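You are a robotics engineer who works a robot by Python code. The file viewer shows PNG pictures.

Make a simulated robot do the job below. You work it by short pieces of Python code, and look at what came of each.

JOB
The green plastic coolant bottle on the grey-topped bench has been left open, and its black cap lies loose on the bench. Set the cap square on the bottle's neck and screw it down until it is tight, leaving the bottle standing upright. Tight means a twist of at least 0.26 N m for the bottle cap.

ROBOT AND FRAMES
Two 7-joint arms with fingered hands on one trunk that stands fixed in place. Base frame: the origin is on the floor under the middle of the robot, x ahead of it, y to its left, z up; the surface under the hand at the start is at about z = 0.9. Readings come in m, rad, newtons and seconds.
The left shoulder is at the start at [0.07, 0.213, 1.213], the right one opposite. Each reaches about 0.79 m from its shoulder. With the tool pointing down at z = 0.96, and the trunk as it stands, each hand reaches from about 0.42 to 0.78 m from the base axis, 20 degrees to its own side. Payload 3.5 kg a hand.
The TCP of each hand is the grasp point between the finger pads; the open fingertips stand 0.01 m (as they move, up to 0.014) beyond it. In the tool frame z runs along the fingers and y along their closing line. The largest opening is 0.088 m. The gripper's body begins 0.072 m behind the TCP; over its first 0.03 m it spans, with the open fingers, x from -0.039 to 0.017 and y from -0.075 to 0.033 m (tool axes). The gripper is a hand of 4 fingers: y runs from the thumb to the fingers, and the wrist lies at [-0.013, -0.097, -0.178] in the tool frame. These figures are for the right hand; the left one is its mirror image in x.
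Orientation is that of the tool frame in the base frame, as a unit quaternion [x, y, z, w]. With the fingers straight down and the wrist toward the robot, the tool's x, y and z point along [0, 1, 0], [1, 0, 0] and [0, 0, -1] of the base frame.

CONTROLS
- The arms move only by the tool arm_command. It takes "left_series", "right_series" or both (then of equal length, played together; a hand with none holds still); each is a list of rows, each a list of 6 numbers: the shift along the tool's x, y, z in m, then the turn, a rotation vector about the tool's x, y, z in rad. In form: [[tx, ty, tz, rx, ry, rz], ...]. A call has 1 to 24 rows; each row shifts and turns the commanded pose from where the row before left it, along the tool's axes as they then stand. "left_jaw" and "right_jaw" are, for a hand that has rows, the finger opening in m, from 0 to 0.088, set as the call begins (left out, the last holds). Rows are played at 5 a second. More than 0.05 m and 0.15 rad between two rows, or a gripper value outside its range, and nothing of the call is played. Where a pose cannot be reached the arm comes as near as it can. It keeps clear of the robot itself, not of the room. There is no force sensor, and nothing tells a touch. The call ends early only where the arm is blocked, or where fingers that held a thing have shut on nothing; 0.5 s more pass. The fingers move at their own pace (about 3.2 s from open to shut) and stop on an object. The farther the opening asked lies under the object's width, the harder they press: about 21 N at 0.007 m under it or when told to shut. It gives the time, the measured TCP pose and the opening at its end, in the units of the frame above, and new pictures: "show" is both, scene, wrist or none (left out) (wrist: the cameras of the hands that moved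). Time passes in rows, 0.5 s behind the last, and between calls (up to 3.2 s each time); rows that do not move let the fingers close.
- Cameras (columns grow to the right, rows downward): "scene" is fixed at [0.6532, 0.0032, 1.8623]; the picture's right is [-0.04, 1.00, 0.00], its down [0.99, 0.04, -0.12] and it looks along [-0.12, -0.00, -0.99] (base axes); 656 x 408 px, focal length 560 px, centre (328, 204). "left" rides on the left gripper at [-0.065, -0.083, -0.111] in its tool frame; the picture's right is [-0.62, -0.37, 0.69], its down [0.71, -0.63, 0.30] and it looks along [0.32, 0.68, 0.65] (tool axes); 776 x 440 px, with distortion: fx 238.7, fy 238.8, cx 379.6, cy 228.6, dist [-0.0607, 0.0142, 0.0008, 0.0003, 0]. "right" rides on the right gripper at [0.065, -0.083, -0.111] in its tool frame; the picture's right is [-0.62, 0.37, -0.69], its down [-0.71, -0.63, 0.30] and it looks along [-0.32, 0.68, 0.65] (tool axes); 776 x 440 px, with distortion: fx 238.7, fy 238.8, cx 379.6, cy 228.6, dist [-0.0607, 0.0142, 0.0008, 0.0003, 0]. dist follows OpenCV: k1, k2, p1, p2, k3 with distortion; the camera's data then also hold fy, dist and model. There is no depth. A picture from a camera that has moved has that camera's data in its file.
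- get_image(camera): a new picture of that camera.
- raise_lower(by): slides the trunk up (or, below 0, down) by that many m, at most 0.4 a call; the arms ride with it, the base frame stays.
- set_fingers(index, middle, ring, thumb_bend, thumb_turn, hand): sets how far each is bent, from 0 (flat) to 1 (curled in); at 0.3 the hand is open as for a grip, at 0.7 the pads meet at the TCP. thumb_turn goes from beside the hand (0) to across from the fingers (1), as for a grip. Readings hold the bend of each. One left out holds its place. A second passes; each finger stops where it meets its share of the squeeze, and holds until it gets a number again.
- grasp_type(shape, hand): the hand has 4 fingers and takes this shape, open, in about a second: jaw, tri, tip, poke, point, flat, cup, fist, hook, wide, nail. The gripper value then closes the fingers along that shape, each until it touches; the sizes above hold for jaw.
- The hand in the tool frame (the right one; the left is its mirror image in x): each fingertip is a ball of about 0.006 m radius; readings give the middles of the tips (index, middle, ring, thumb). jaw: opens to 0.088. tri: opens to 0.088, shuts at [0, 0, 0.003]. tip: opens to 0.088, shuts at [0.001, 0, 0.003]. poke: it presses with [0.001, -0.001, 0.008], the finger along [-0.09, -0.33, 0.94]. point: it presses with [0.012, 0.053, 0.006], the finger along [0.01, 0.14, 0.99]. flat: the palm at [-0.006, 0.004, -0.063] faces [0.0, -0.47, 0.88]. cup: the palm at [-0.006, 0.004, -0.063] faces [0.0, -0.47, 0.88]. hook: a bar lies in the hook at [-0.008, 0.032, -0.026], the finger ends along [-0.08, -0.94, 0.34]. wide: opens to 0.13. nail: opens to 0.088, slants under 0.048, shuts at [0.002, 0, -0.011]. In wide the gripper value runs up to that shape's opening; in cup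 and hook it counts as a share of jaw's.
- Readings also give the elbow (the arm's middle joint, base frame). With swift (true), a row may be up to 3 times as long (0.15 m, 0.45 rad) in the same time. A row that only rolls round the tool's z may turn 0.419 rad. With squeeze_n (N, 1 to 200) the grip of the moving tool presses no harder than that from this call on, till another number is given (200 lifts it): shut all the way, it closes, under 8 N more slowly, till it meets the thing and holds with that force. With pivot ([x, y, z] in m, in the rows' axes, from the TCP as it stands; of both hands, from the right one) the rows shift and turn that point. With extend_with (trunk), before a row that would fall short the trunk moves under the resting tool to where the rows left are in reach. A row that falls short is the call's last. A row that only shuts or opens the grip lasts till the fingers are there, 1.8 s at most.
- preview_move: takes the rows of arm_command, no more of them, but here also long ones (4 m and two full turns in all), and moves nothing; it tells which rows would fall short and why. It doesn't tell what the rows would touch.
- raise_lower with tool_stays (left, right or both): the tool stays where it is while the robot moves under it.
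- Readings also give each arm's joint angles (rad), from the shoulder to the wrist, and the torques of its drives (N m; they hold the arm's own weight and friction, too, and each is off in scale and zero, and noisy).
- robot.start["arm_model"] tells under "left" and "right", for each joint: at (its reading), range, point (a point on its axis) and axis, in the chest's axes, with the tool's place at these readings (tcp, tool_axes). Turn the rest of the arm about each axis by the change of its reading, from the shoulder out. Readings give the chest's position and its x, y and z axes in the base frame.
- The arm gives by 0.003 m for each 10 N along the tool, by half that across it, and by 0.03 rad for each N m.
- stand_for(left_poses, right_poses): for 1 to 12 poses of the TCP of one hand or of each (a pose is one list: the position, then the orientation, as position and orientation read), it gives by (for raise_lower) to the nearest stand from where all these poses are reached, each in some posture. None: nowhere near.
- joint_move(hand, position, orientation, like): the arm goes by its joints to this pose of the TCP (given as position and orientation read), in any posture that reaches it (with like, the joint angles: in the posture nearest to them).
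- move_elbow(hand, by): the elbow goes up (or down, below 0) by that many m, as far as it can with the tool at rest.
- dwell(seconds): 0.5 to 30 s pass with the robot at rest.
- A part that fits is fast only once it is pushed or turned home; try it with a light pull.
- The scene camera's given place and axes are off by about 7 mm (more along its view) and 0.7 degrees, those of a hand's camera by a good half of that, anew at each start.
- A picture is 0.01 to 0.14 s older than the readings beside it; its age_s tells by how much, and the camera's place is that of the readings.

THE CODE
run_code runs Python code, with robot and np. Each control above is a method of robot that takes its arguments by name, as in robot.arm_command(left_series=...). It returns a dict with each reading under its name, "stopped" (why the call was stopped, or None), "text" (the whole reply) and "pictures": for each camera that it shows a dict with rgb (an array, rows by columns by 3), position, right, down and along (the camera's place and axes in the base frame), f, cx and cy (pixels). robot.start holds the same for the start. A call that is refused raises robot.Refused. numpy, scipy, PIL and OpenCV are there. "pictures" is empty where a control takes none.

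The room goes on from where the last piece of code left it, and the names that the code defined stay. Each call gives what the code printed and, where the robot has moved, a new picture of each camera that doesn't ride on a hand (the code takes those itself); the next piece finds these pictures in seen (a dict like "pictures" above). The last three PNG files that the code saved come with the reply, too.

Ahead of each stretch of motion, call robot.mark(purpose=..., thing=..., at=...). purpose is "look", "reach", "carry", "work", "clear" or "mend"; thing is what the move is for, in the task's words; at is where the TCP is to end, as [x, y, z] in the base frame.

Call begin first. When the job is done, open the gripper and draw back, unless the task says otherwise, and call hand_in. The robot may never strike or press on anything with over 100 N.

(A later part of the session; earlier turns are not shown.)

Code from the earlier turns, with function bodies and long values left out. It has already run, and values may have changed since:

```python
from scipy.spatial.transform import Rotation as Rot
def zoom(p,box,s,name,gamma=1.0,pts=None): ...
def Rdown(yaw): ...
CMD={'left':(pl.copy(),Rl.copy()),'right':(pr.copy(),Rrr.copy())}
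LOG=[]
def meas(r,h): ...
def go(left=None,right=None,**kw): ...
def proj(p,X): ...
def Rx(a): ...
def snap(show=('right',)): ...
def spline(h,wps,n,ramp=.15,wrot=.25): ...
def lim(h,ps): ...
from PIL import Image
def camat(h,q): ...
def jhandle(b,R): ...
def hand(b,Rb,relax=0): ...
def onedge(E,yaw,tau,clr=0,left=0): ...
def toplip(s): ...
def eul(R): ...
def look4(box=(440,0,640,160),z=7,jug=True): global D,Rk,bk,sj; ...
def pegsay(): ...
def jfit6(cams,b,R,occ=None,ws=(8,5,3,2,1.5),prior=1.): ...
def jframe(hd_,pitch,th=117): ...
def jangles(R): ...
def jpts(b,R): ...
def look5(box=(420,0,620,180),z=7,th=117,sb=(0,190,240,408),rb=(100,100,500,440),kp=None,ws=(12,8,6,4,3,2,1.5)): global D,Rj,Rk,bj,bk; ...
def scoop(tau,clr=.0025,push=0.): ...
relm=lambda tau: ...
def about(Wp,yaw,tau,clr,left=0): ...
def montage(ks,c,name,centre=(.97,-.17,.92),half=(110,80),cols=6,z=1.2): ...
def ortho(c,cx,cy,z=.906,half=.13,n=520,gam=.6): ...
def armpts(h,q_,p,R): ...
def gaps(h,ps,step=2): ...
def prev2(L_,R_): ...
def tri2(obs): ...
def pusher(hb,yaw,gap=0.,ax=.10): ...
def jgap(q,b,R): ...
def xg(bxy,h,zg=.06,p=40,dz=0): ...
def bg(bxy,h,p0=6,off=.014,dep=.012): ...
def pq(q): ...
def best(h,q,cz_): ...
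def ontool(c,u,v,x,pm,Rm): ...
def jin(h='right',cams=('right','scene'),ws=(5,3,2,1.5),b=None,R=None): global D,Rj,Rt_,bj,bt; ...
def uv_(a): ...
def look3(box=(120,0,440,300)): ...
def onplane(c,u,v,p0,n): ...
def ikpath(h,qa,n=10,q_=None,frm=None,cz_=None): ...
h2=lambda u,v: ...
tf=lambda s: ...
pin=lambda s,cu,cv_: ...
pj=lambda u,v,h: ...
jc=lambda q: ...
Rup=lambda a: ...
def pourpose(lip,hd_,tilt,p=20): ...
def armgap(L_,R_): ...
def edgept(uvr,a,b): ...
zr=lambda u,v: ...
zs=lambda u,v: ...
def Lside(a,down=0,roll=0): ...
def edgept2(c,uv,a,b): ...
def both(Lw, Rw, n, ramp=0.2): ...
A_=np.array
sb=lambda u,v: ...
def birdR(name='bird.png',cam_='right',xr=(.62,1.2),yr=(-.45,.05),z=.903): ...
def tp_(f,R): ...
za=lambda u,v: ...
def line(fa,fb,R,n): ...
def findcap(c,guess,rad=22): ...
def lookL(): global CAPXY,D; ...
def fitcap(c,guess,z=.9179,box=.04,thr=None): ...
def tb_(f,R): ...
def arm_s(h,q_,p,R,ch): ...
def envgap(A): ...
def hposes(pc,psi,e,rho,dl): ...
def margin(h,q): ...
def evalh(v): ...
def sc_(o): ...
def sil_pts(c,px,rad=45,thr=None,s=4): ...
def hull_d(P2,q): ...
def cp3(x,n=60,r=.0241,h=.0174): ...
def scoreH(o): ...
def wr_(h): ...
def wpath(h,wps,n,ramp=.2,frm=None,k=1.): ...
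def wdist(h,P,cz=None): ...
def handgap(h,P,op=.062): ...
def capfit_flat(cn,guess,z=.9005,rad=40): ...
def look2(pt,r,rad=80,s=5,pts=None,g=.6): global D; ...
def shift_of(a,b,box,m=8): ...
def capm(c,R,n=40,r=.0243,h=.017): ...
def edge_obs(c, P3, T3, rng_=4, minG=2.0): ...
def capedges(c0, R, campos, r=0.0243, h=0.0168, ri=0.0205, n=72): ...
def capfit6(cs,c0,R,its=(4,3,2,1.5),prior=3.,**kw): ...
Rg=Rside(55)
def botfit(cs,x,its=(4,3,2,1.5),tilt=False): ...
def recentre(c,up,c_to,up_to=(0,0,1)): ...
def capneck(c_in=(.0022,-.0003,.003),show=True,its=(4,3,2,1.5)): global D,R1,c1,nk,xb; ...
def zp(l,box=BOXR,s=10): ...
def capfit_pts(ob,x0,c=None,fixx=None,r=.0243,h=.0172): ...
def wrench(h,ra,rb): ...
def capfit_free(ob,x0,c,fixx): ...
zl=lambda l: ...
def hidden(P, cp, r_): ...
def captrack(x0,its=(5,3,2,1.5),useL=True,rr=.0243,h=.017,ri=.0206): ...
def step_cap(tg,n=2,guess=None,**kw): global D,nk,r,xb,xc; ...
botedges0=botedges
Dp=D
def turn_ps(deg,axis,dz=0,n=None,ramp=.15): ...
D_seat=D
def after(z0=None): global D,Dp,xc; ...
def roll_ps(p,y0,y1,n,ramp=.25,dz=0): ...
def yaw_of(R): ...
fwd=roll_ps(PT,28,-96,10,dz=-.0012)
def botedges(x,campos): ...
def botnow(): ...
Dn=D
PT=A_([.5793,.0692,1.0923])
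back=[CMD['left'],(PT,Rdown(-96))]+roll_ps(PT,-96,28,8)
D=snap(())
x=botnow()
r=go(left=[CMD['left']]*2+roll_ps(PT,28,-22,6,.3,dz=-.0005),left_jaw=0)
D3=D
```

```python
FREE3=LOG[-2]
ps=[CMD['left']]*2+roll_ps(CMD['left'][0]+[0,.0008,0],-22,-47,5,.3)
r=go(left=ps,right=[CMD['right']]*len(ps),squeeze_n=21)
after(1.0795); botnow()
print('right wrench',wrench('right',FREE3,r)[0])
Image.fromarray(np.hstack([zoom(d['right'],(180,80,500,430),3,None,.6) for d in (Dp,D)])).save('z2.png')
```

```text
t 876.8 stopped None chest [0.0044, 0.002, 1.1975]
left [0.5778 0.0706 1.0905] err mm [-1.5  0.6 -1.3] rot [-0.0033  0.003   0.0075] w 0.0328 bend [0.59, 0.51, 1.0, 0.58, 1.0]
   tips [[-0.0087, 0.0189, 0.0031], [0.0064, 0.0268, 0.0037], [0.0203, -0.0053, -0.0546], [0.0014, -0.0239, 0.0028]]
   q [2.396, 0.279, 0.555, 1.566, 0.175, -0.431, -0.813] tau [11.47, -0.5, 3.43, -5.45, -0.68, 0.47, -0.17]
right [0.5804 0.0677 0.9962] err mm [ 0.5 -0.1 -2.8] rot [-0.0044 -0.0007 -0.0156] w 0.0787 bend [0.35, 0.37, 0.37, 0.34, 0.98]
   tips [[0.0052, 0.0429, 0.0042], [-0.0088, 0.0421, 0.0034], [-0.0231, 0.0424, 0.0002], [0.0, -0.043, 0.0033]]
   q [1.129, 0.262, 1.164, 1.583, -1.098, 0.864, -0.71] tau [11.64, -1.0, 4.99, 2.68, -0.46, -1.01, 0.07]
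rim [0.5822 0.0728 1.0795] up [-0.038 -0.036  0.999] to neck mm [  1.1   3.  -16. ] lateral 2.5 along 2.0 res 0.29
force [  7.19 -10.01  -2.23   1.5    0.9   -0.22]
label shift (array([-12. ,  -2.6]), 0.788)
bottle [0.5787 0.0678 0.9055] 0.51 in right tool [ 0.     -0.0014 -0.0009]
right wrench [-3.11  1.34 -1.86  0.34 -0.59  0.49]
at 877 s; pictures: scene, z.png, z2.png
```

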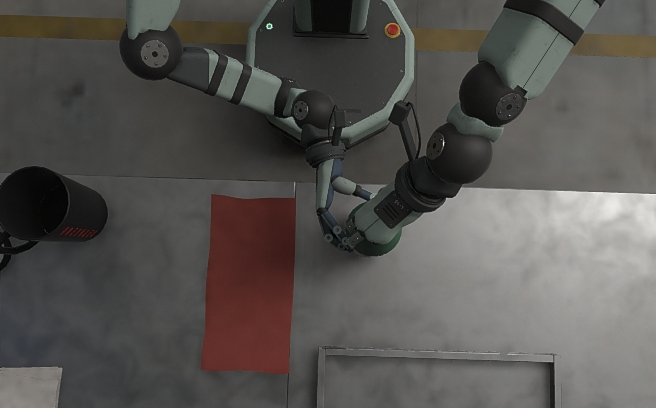

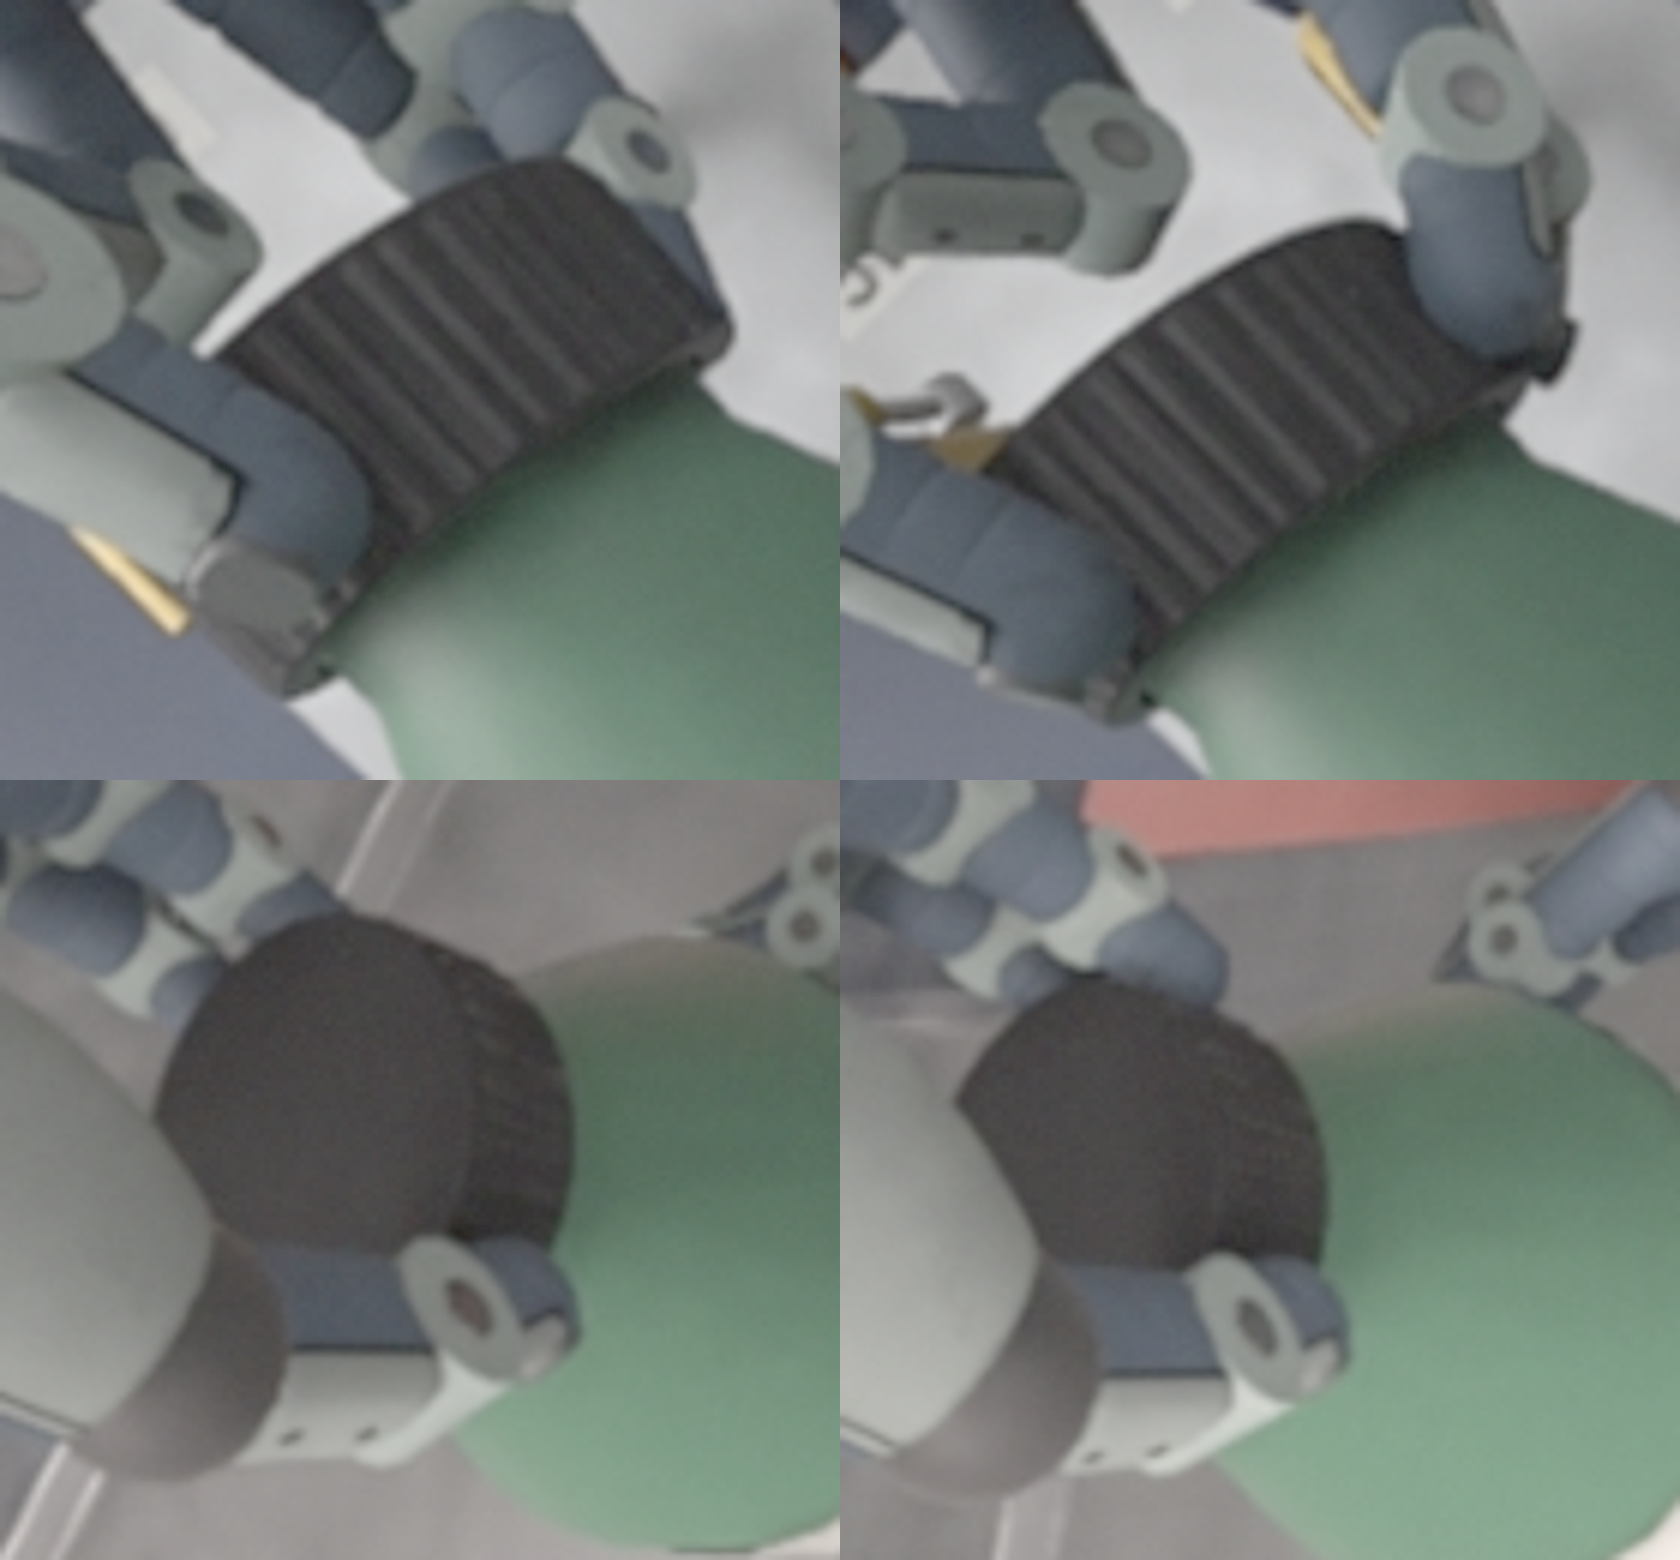

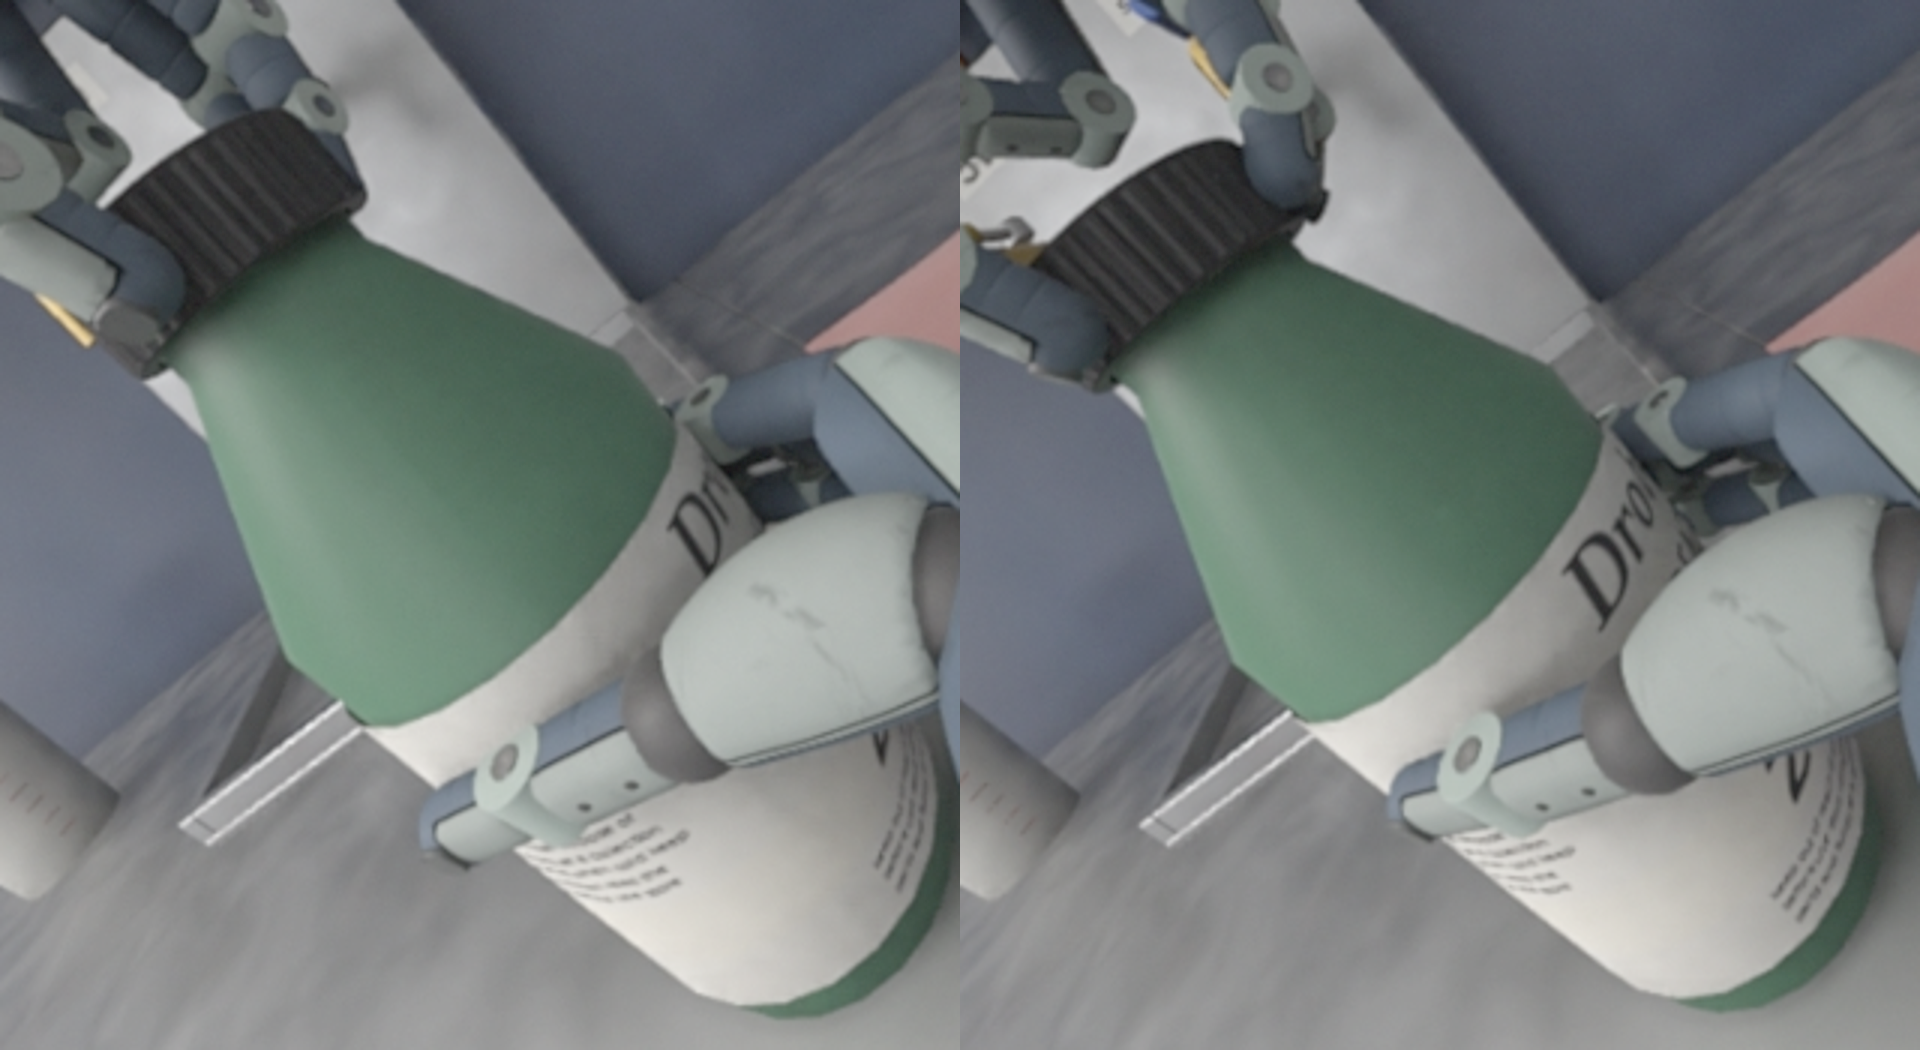

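```python
def botedges(x,campos):
    R=Rot.from_rotvec([x[3],x[4],0]).as_matrix(); v=(campos-x[:3])@R
    P,T=botedges0(x,campos); m=P[:,2]<.15; P=[P[m]];T=[T[m]]; d=np.hypot(*v[:2])
    # cone outline
    k=(.042-.0197)/(.1735-.1293); zz=np.linspace(.133,.170,14); rr=.042-k*(zz-.1293); rc=.042-k*(v[2]-.1293)
    if abs(rc)<d:
        for sg in (1,-1):
            b=np.arctan2(v[1],v[0])+sg*np.arccos(rc/d); P.append(np.c_[rr*np.cos(b),rr*np.sin(b),zz]); T.append(np.tile([-k*np.cos(b),-k*np.sin(b),1.],(len(zz),1)))
    a=np.linspace(0,2*np.pi,60,endpoint=False); U=np.c_[np.cos(a),np.sin(a),0*a]; m=U@v>.0425*2
    if v[2]<.6: P.append((.041*U+[0,0,.001])[m]); T.append(np.c_[-np.sin(a),np.cos(a),0*a][m])
    return np.vstack(P),np.vstack(T)
for nm,d,g in (('seat',D_seat,[.5796,.0694]),('3',D3,[.580,.072]),('now',D,[.583,.077]),('now',D,[.586,.080])):
    print(nm,botfit([d['right']],g+[.902,0,0],its=(6,4,3,2,1.5),tilt=True))
xb=botfit([D['right']],[.583,.077,.902,0,0],its=(6,4,3,2,1.5),tilt=True)[0]
zoom(D['right'],(180,80,500,430),4,'z.png',.6,proj(D['right'],xb[:3]+botedges(xb,D['right']['position'])[0]@Rot.from_rotvec([xb[3],xb[4],0]).as_matrix().T));
```

```text
seat (array([ 0.58  ,  0.0694,  0.9017, -0.0021,  0.0019]), array([0.5804, 0.0698, 1.0957]), np.float64(0.21))
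3 (array([ 0.5817,  0.0734,  0.9009, -0.0035,  0.0015]), array([0.582 , 0.0741, 1.0949]), np.float64(0.19))
now (array([ 0.5862,  0.0795,  0.9012, -0.0074,  0.0224]), array([0.5905, 0.0809, 1.0951]), np.float64(0.22))
now (array([ 0.5862,  0.0795,  0.9012, -0.0073,  0.0224]), array([0.5905, 0.0809, 1.0951]), np.float64(0.22))
at 877 s; pictures: z.png
```

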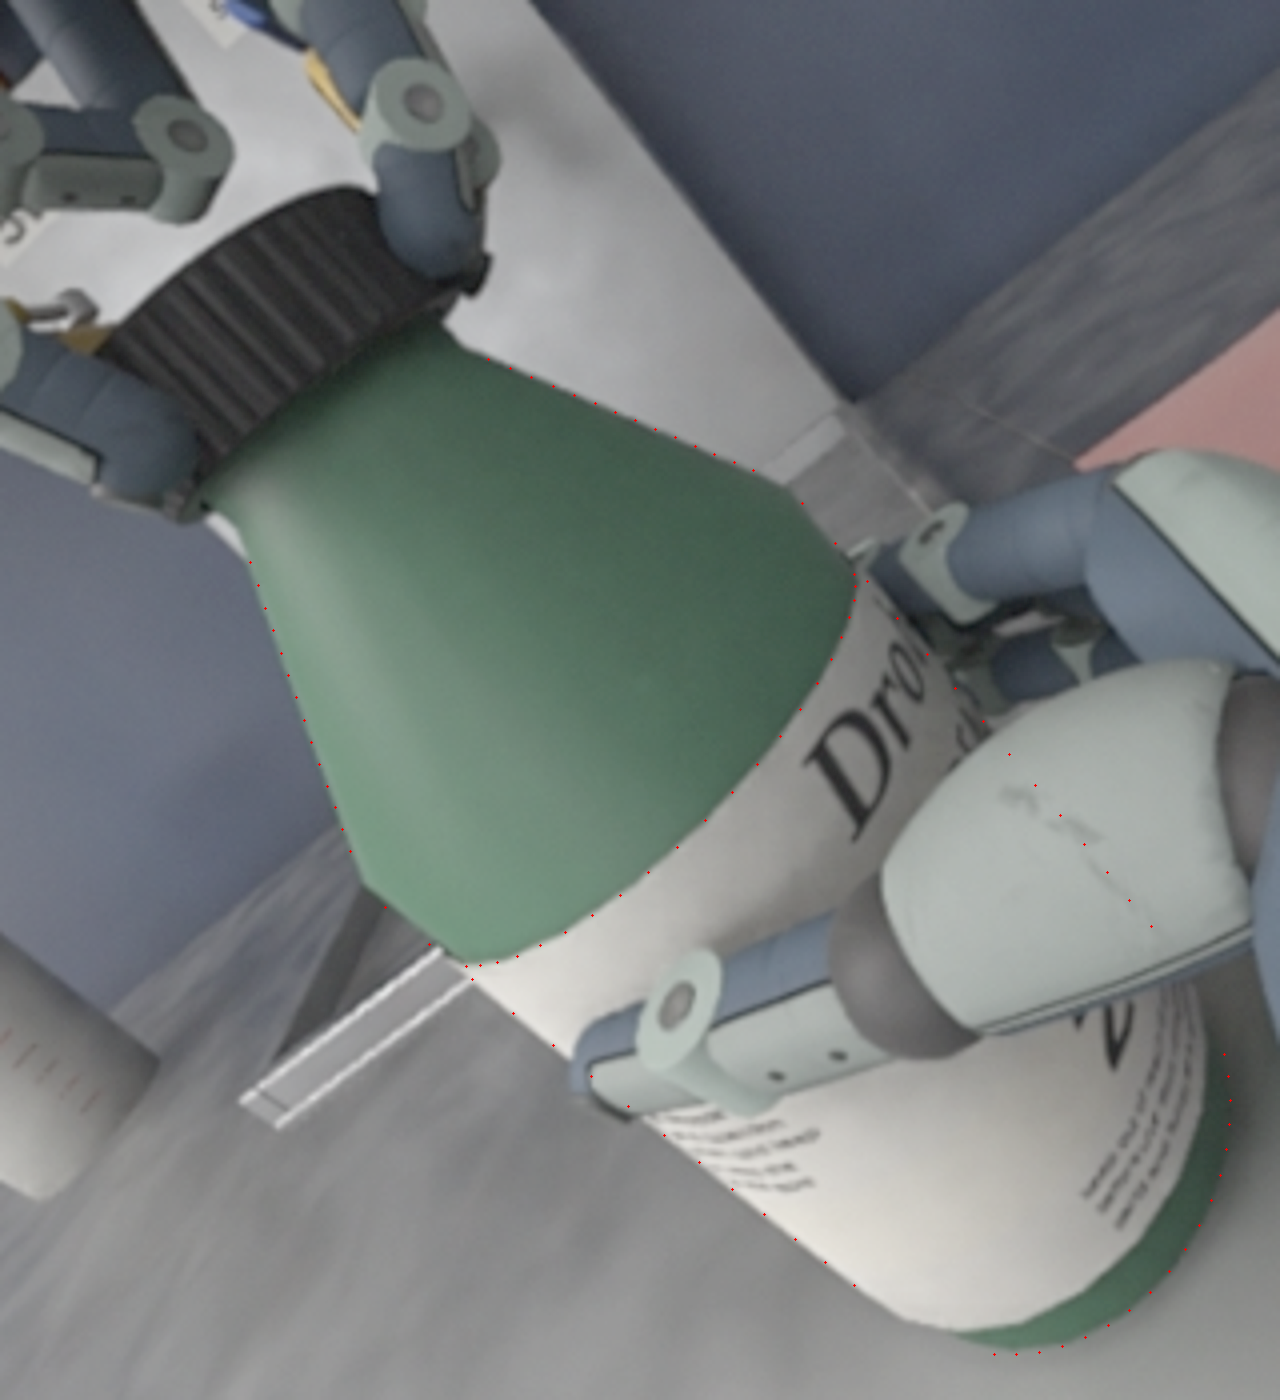

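```python
WB=A_([.5878,.0800])
GR=(np.r_[WB+.0045*uv_(55)[:2]+A_([0,0]),.999],Rg); PT=np.r_[WB+[-.0008,-.0005],1.0920]
Lp=[CMD['left']]*2+spline('left',[(PT,Rdown(-5))],7,.25); Rp=[CMD['right']]*4+spline('right',[GR],5,.3)
print(lim('left',Lp)); t=prev2(Lp,Rp); assert t.startswith('every') and lim('left',Lp)[1]<.15
robot.mark(purpose='work',thing='black cap',at=[float(x) for x in PT.round(4)])
r=go(left=Lp,right=Rp,left_jaw=.066,right_jaw=.115,squeeze_n=14); FREE4=r
D=snap(())
def botnow(g=None):
    global xb
    pr,Rr_=meas(LOG[-1],'right'); pl,Rl_=meas(LOG[-1],'left')
    xb,n_,e=botfit([D['right']],xb if g is None else g,its=(6,4,3,2,1.5),tilt=True); mid=(xb[:3]+n_)/2
    print('bottle',mid.round(4),'tilt',xb[3:],e,'in right',((mid-pr)@Rr_).round(4),'neck in left',((n_-pl)@Rl_).round(4)); return mid
botnow([.5878,.08,.9015,0,0])
Image.fromarray(np.hstack([zoom(D['right'],(180,80,500,430),3,None,.6),zoom(D['left'],(300,80,620,430),3,None,.6)])).save('z2.png')
```

```text
(np.float64(0.002), np.float64(0.14))
t 880.5 stopped None chest [0.0048, 0.0019, 1.1975]
left [0.5878 0.0811 1.0904] err mm [ 0.8  1.6 -1.6] rot [0.0002 0.0057 0.001 ] w 0.0639 bend [0.4, 0.4, 0.95, 0.42, 0.99]
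   tips [[-0.0071, 0.039, 0.0038], [0.007, 0.0393, 0.0033], [0.0211, -0.0063, -0.0469], [-0.0003, -0.0397, 0.0023]]
   q [2.457, 0.11, 0.609, 1.632, 0.576, -0.197, -0.138] tau [11.37, 1.76, 2.95, -4.72, -0.28, 0.51, 0.09]
right [0.5904 0.0833 0.996 ] err mm [ 0.  -0.4 -3. ] rot [-0.0038  0.0012 -0.0048] w 0.1146 bend [0.2, 0.21, 0.19, 0.0, 1.0]
   tips [[0.0046, 0.0628, -0.0057], [-0.0091, 0.0627, -0.0046], [-0.0233, 0.0645, -0.0081], [0.0004, -0.064, -0.0076]]
   q [1.131, 0.222, 1.189, 1.515, -1.019, 0.857, -0.646] tau [13.1, -0.79, 6.07, 1.11, -0.78, -0.41, -0.01]
bottle [0.5882 0.0808 0.998 ] tilt [-0.0034 -0.0001] 0.22 in right [ 0.002  -0.0003 -0.0033] neck in left [ 0.      0.0004 -0.0046]
at 881 s; pictures: scene, z2.png
```

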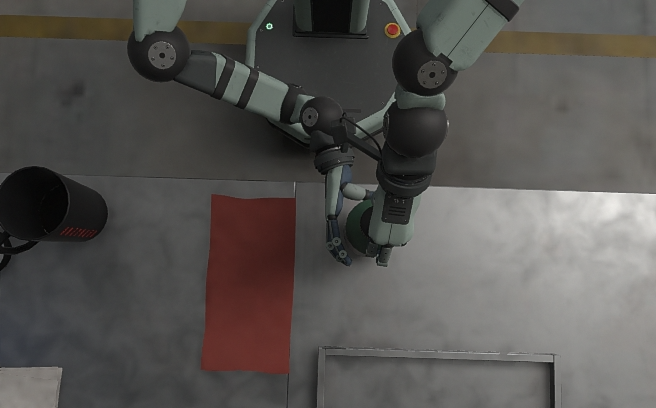

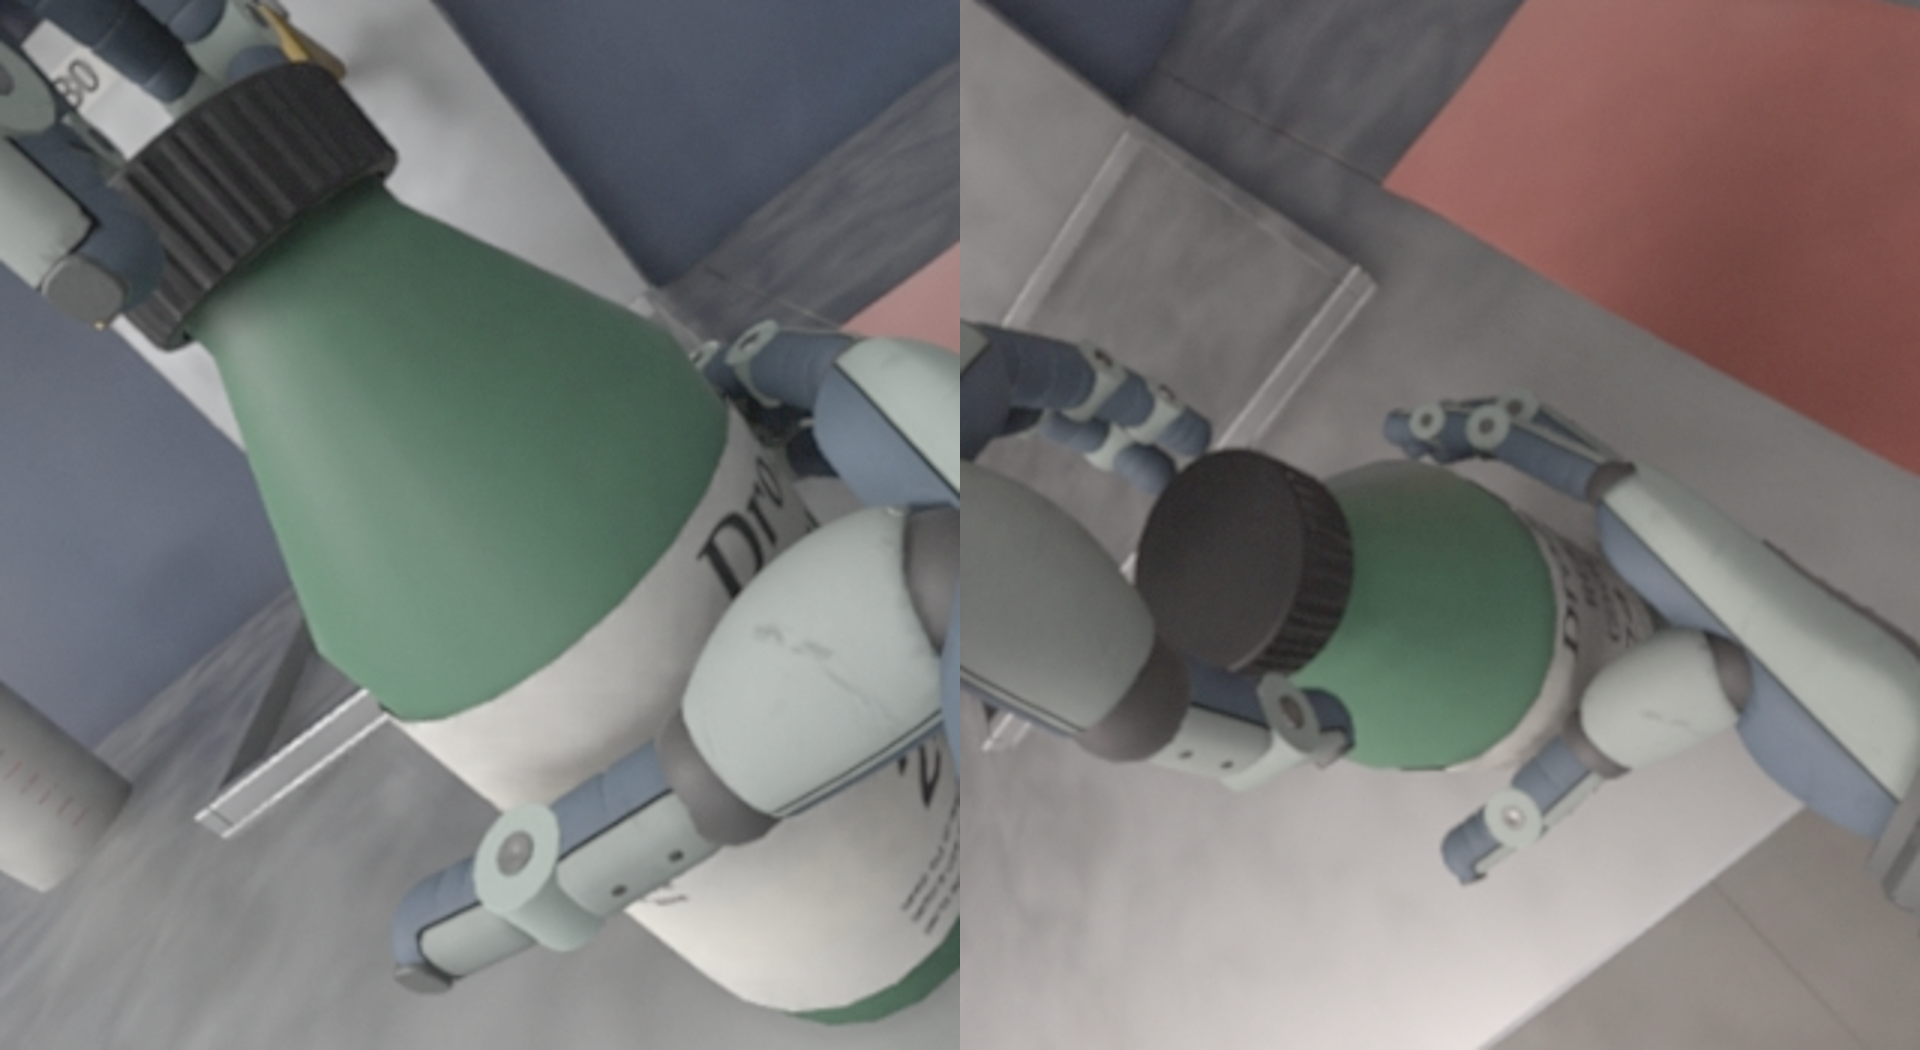

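```python
GR=(GR[0]+.003*uv_(55),Rg)
r=go(left=[CMD['left']]*5,right=[GR]*5,left_jaw=0,right_jaw=0,squeeze_n=16); BASE=r
D=snap(()); D_b=D; botnow()
def twist(deg,n=4):
    global r,D,Dp
    y=yaw_of(CMD['left'][1]); r=go(left=roll_ps(CMD['left'][0],y,y-deg,n,.3)); Dp=D; D=snap(()); botnow()
    print('right wrench',wrench('right',BASE,r)[0],'left',wrench('left',BASE,r)[0])
    Image.fromarray(np.hstack([zoom(d['right'],(180,80,500,430),3,None,.6) for d in (Dp,D)])).save('z2.png')
    Image.fromarray(np.vstack([np.hstack([zoom(d['right'],(180,80,320,210),6,None,.5) for d in (Dp,D)]),np.hstack([zoom(d['left'],(330,210,470,340),6,None,.5) for d in (Dp,D)])])).save('z.png')
twist(15)
```

```text
t 882.0 stopped None chest [0.0048, 0.0021, 1.1975]
left [0.5877 0.0814 1.09  ] err mm [ 0.7  1.9 -2. ] rot [ 0.0002  0.0057 -0.0018] w 0.0423 bend [0.52, 0.52, 0.96, 0.5, 1.0]
   tips [[-0.0072, 0.0256, 0.0029], [0.0067, 0.0257, 0.003], [0.0207, -0.0057, -0.0478], [-0.0001, -0.0305, 0.0017]]
   q [2.457, 0.112, 0.609, 1.634, 0.574, -0.197, -0.14] tau [12.18, 1.23, 3.36, -4.97, -0.2, 0.5, 0.15]
right [0.5928 0.0857 0.997 ] err mm [ 0.7 -0.4 -2. ] rot [-0.0038  0.0012 -0.0048] w 0.0912 bend [0.3, 0.35, 0.35, 0.06, 0.98]
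   tips [[0.0047, 0.0508, 0.0011], [-0.0091, 0.0441, 0.0028], [-0.0235, 0.0455, -0.0002], [-0.0002, -0.058, -0.0011]]
   q [1.133, 0.215, 1.194, 1.504, -1.009, 0.855, -0.637] tau [12.49, -1.21, 5.95, 1.08, -0.73, -0.43, -0.02]
bottle [0.5873 0.0817 0.9984] tilt [-0.0007  0.0009] 0.23 in right [ 0.0014 -0.0022 -0.0064] neck in left [ 0.0004 -0.0004 -0.0054]
t 883.4 stopped None chest [0.0047, 0.0, 1.1972]
left [0.5881 0.082  1.0903] err mm [ 1.1  2.5 -1.7] rot [0.0005 0.0028 0.0109] w 0.0386 bend [0.52, 0.54, 1.0, 0.54, 0.98]
   tips [[-0.0069, 0.0261, 0.0041], [0.0079, 0.0244, 0.0027], [0.0218, -0.0035, -0.0556], [-0.0043, -0.0288, 0.0034]]
   q [2.44, 0.208, 0.602, 1.63, 0.443, -0.229, -0.408] tau [11.76, -0.19, 4.99, -4.37, -1.38, -0.13, -0.1]
right [0.5926 0.0852 0.9974] err mm [ 0.5 -0.9 -1.6] rot [-0.0044 -0.0039 -0.0143] w 0.0735 bend [0.33, 0.38, 0.38, 0.37, 0.97]
   tips [[0.0042, 0.0467, 0.0035], [-0.0098, 0.0406, 0.0027], [-0.0232, 0.0413, -0.0002], [-0.0002, -0.0493, 0.001]]
   q [1.131, 0.211, 1.19, 1.503, -1.028, 0.864, -0.651] tau [12.53, -2.47, 5.48, 1.66, -0.47, -0.87, 0.02]
bottle [0.5867 0.0808 0.9977] tilt [ 0.0059 -0.0024] 0.21 in right [ 0.0003 -0.0022 -0.007 ] neck in left [-0.0021 -0.001  -0.0044]
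right wrench [-0.31  1.72 -0.68  0.13 -0.16  0.18] left [ 0.99 -3.41 -0.05  0.01  0.61 -0.59]
at 883 s; pictures: scene, z2.png, z.png
```

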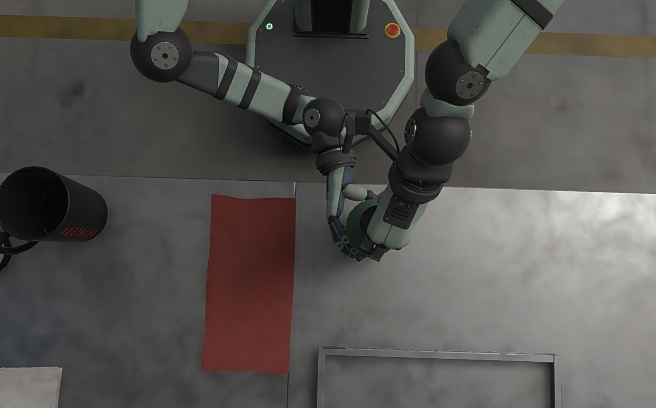

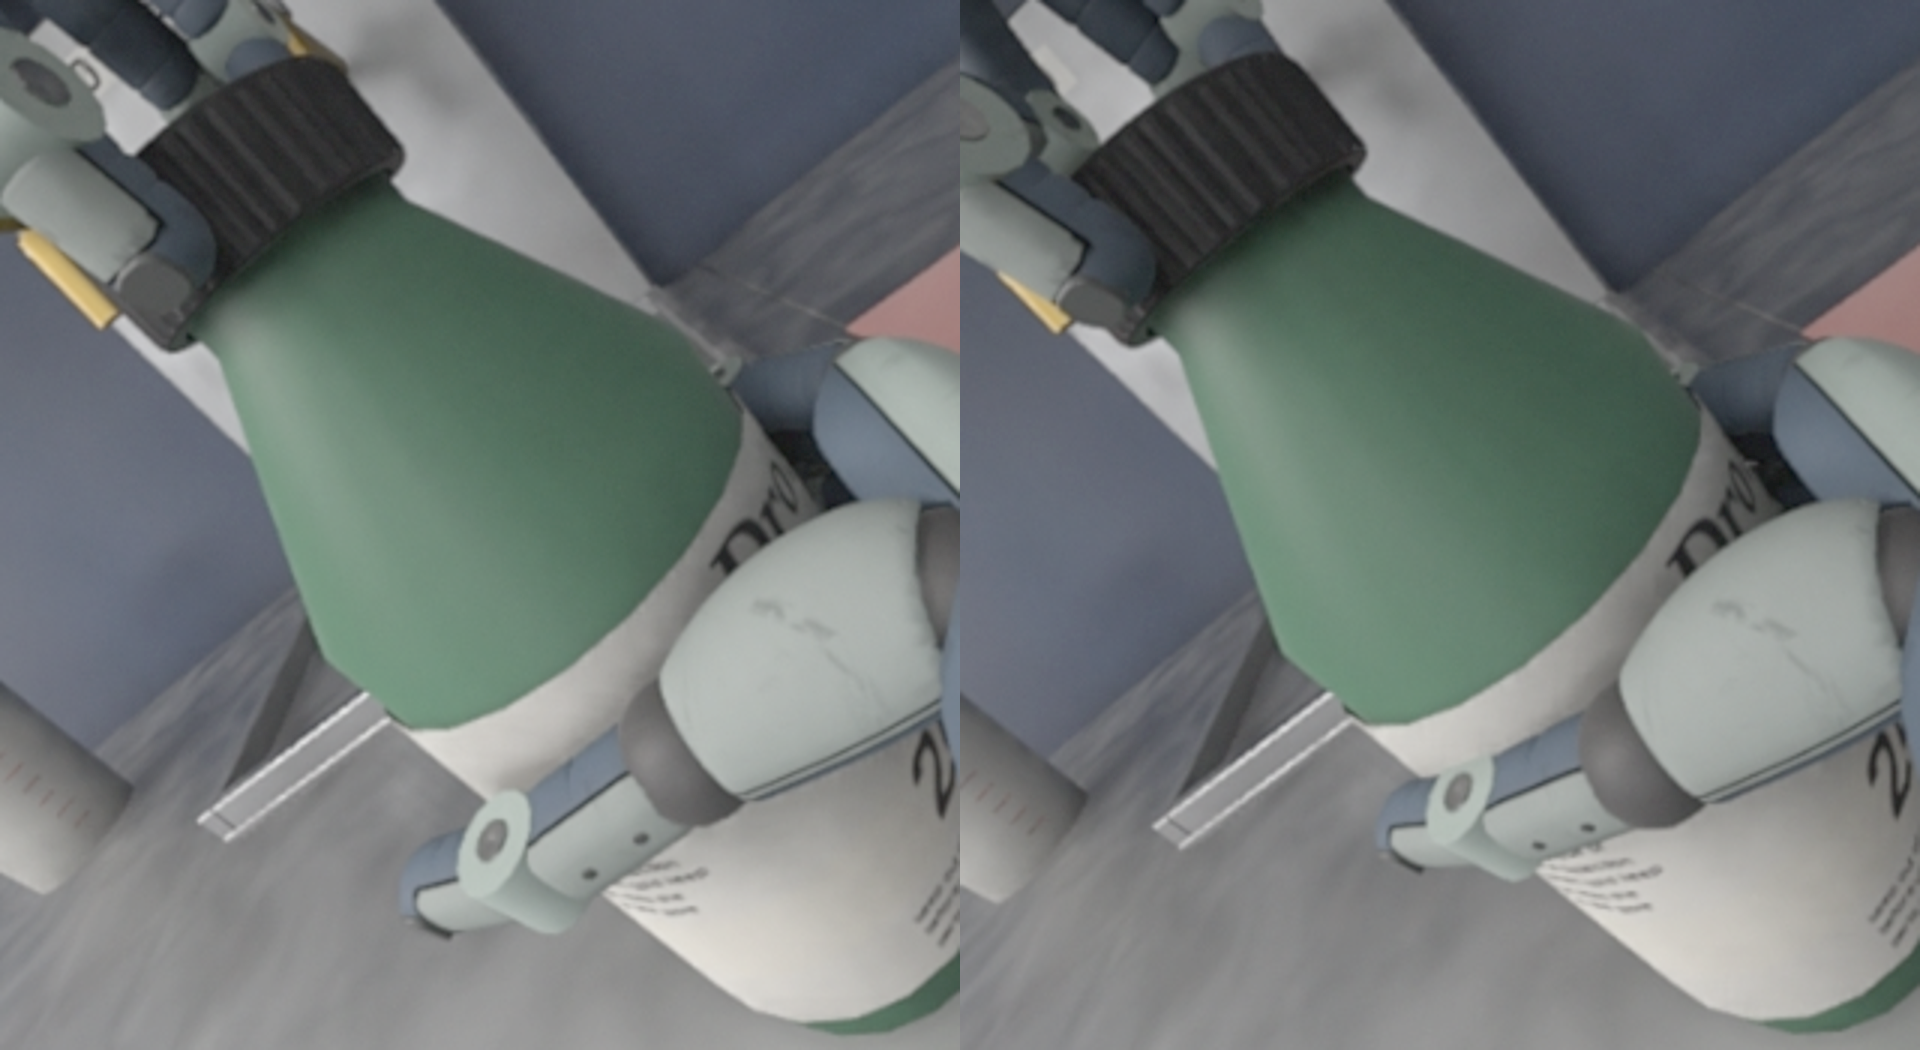

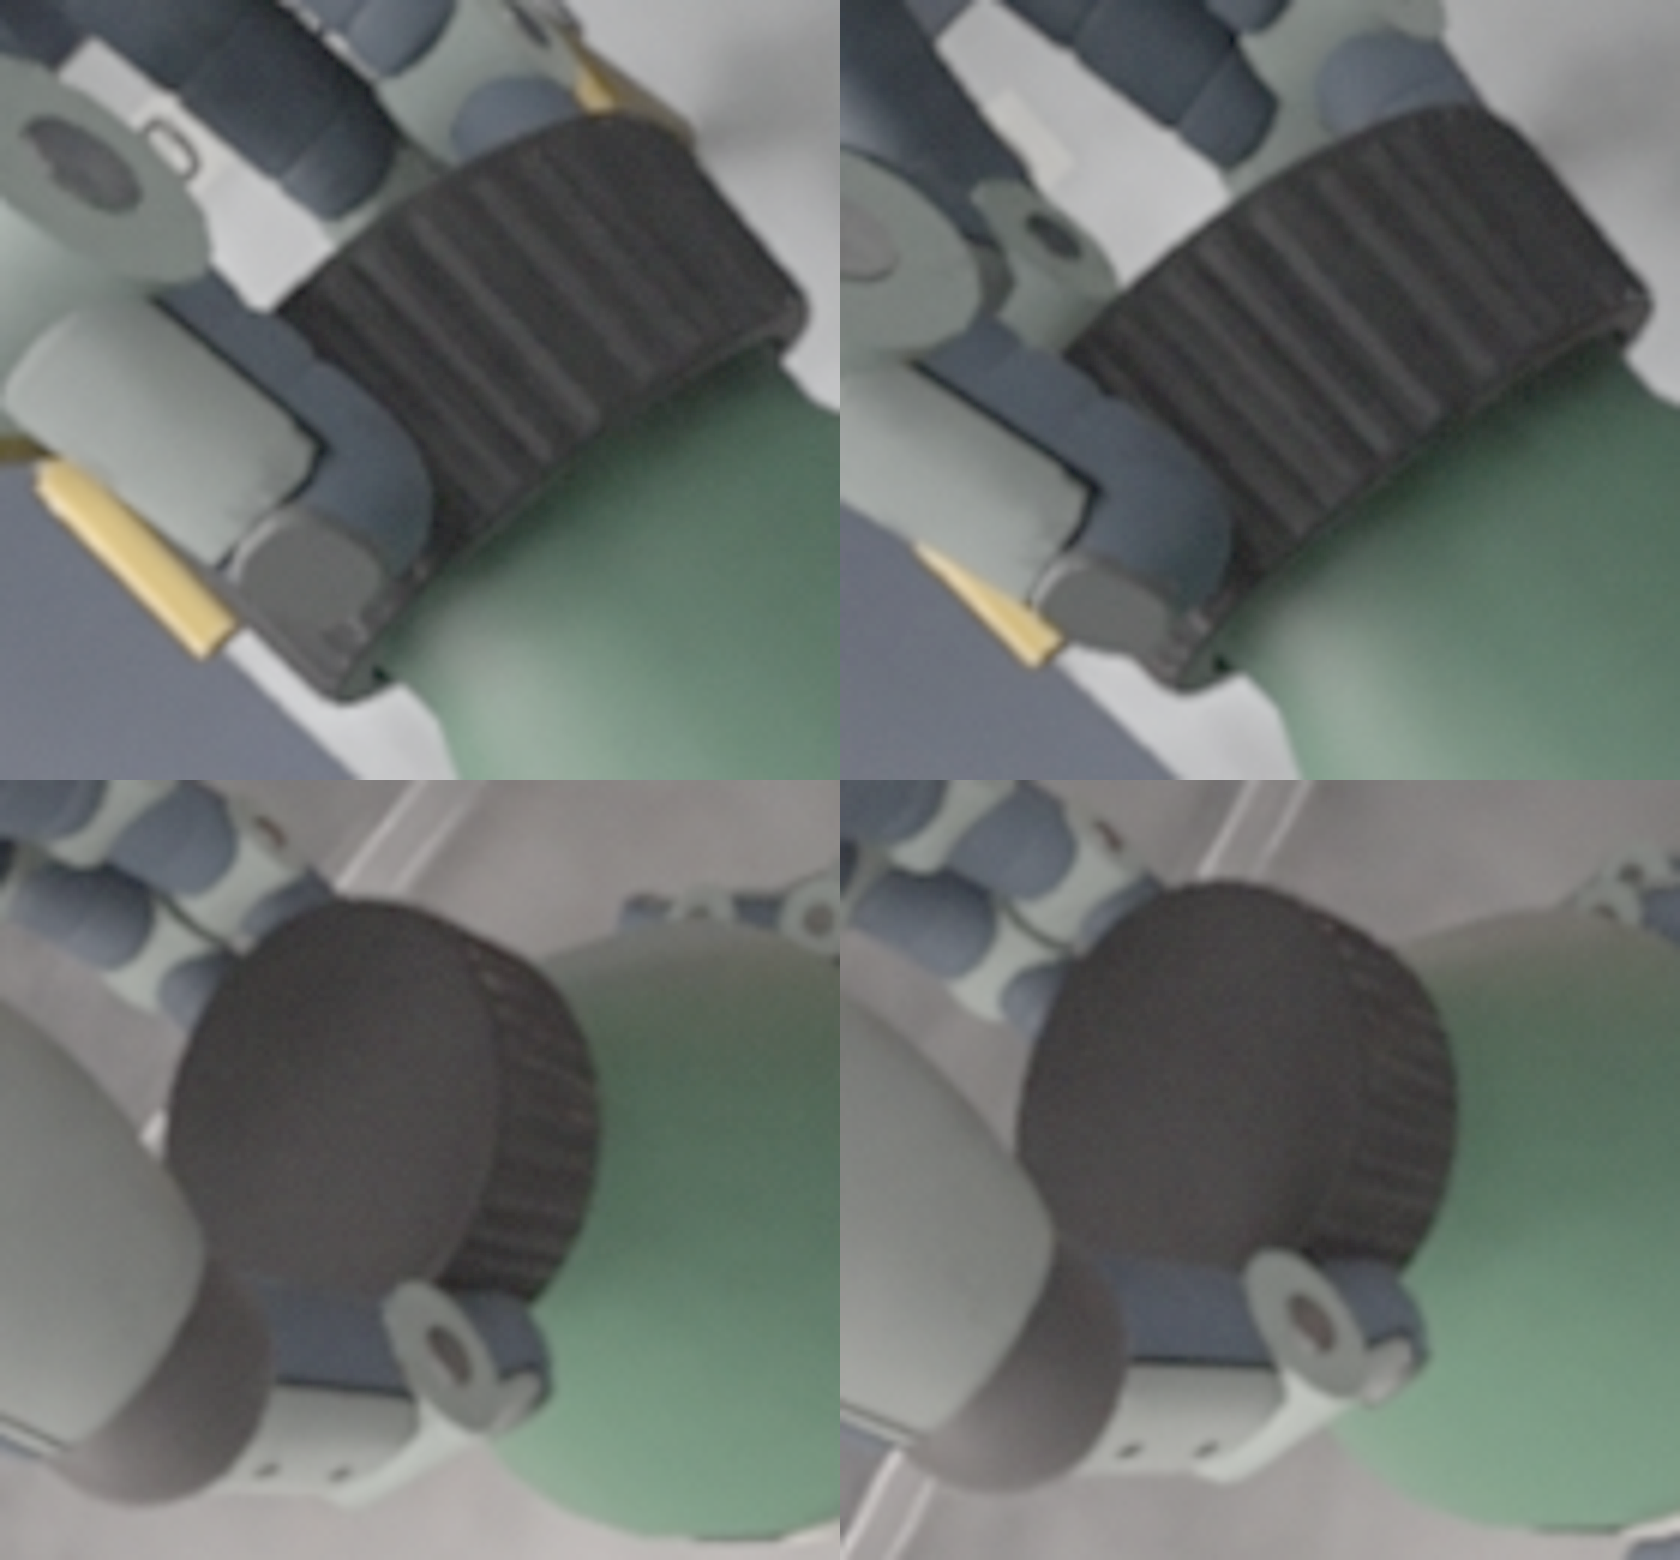

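```python
twist(15)
```

```text
t 884.9 stopped None chest [0.0043, -0.0001, 1.1972]
left [0.5901 0.0826 1.0908] err mm [ 3.1  3.1 -1.2] rot [ 0.001  -0.0062  0.0139] w 0.0354 bend [0.52, 0.57, 1.0, 0.55, 1.0]
   tips [[-0.0069, 0.026, 0.0027], [0.0075, 0.0204, 0.0032], [0.0212, -0.0028, -0.055], [0.0042, -0.0248, 0.0019]]
   q [2.414, 0.265, 0.567, 1.588, 0.288, -0.326, -0.66] tau [12.0, -2.49, 6.42, -2.5, -1.96, -0.73, -0.04]
right [0.5906 0.0838 0.9967] err mm [-1.5 -2.3 -2.3] rot [-0.0025 -0.0045 -0.0162] w 0.0743 bend [0.32, 0.38, 0.38, 0.36, 0.98]
   tips [[0.0052, 0.0485, 0.0025], [-0.0098, 0.0406, 0.0027], [-0.0229, 0.042, -0.0001], [-0.0002, -0.0493, 0.001]]
   q [1.131, 0.213, 1.187, 1.504, -1.037, 0.864, -0.653] tau [12.76, -2.23, 5.18, 1.58, 0.16, -0.87, -0.16]
bottle [0.5849 0.0794 1.0008] tilt [ 0.0291 -0.017 ] 0.21 in right [ 0.0042 -0.0021 -0.0069] neck in left [-0.0088 -0.0023 -0.007 ]
right wrench [ 2.26  1.72 -0.52 -0.25  0.4   0.9 ] left [-3.83 -7.61 -0.11  0.45  0.2  -0.37]
at 885 s; pictures: scene, z2.png, z.png
```

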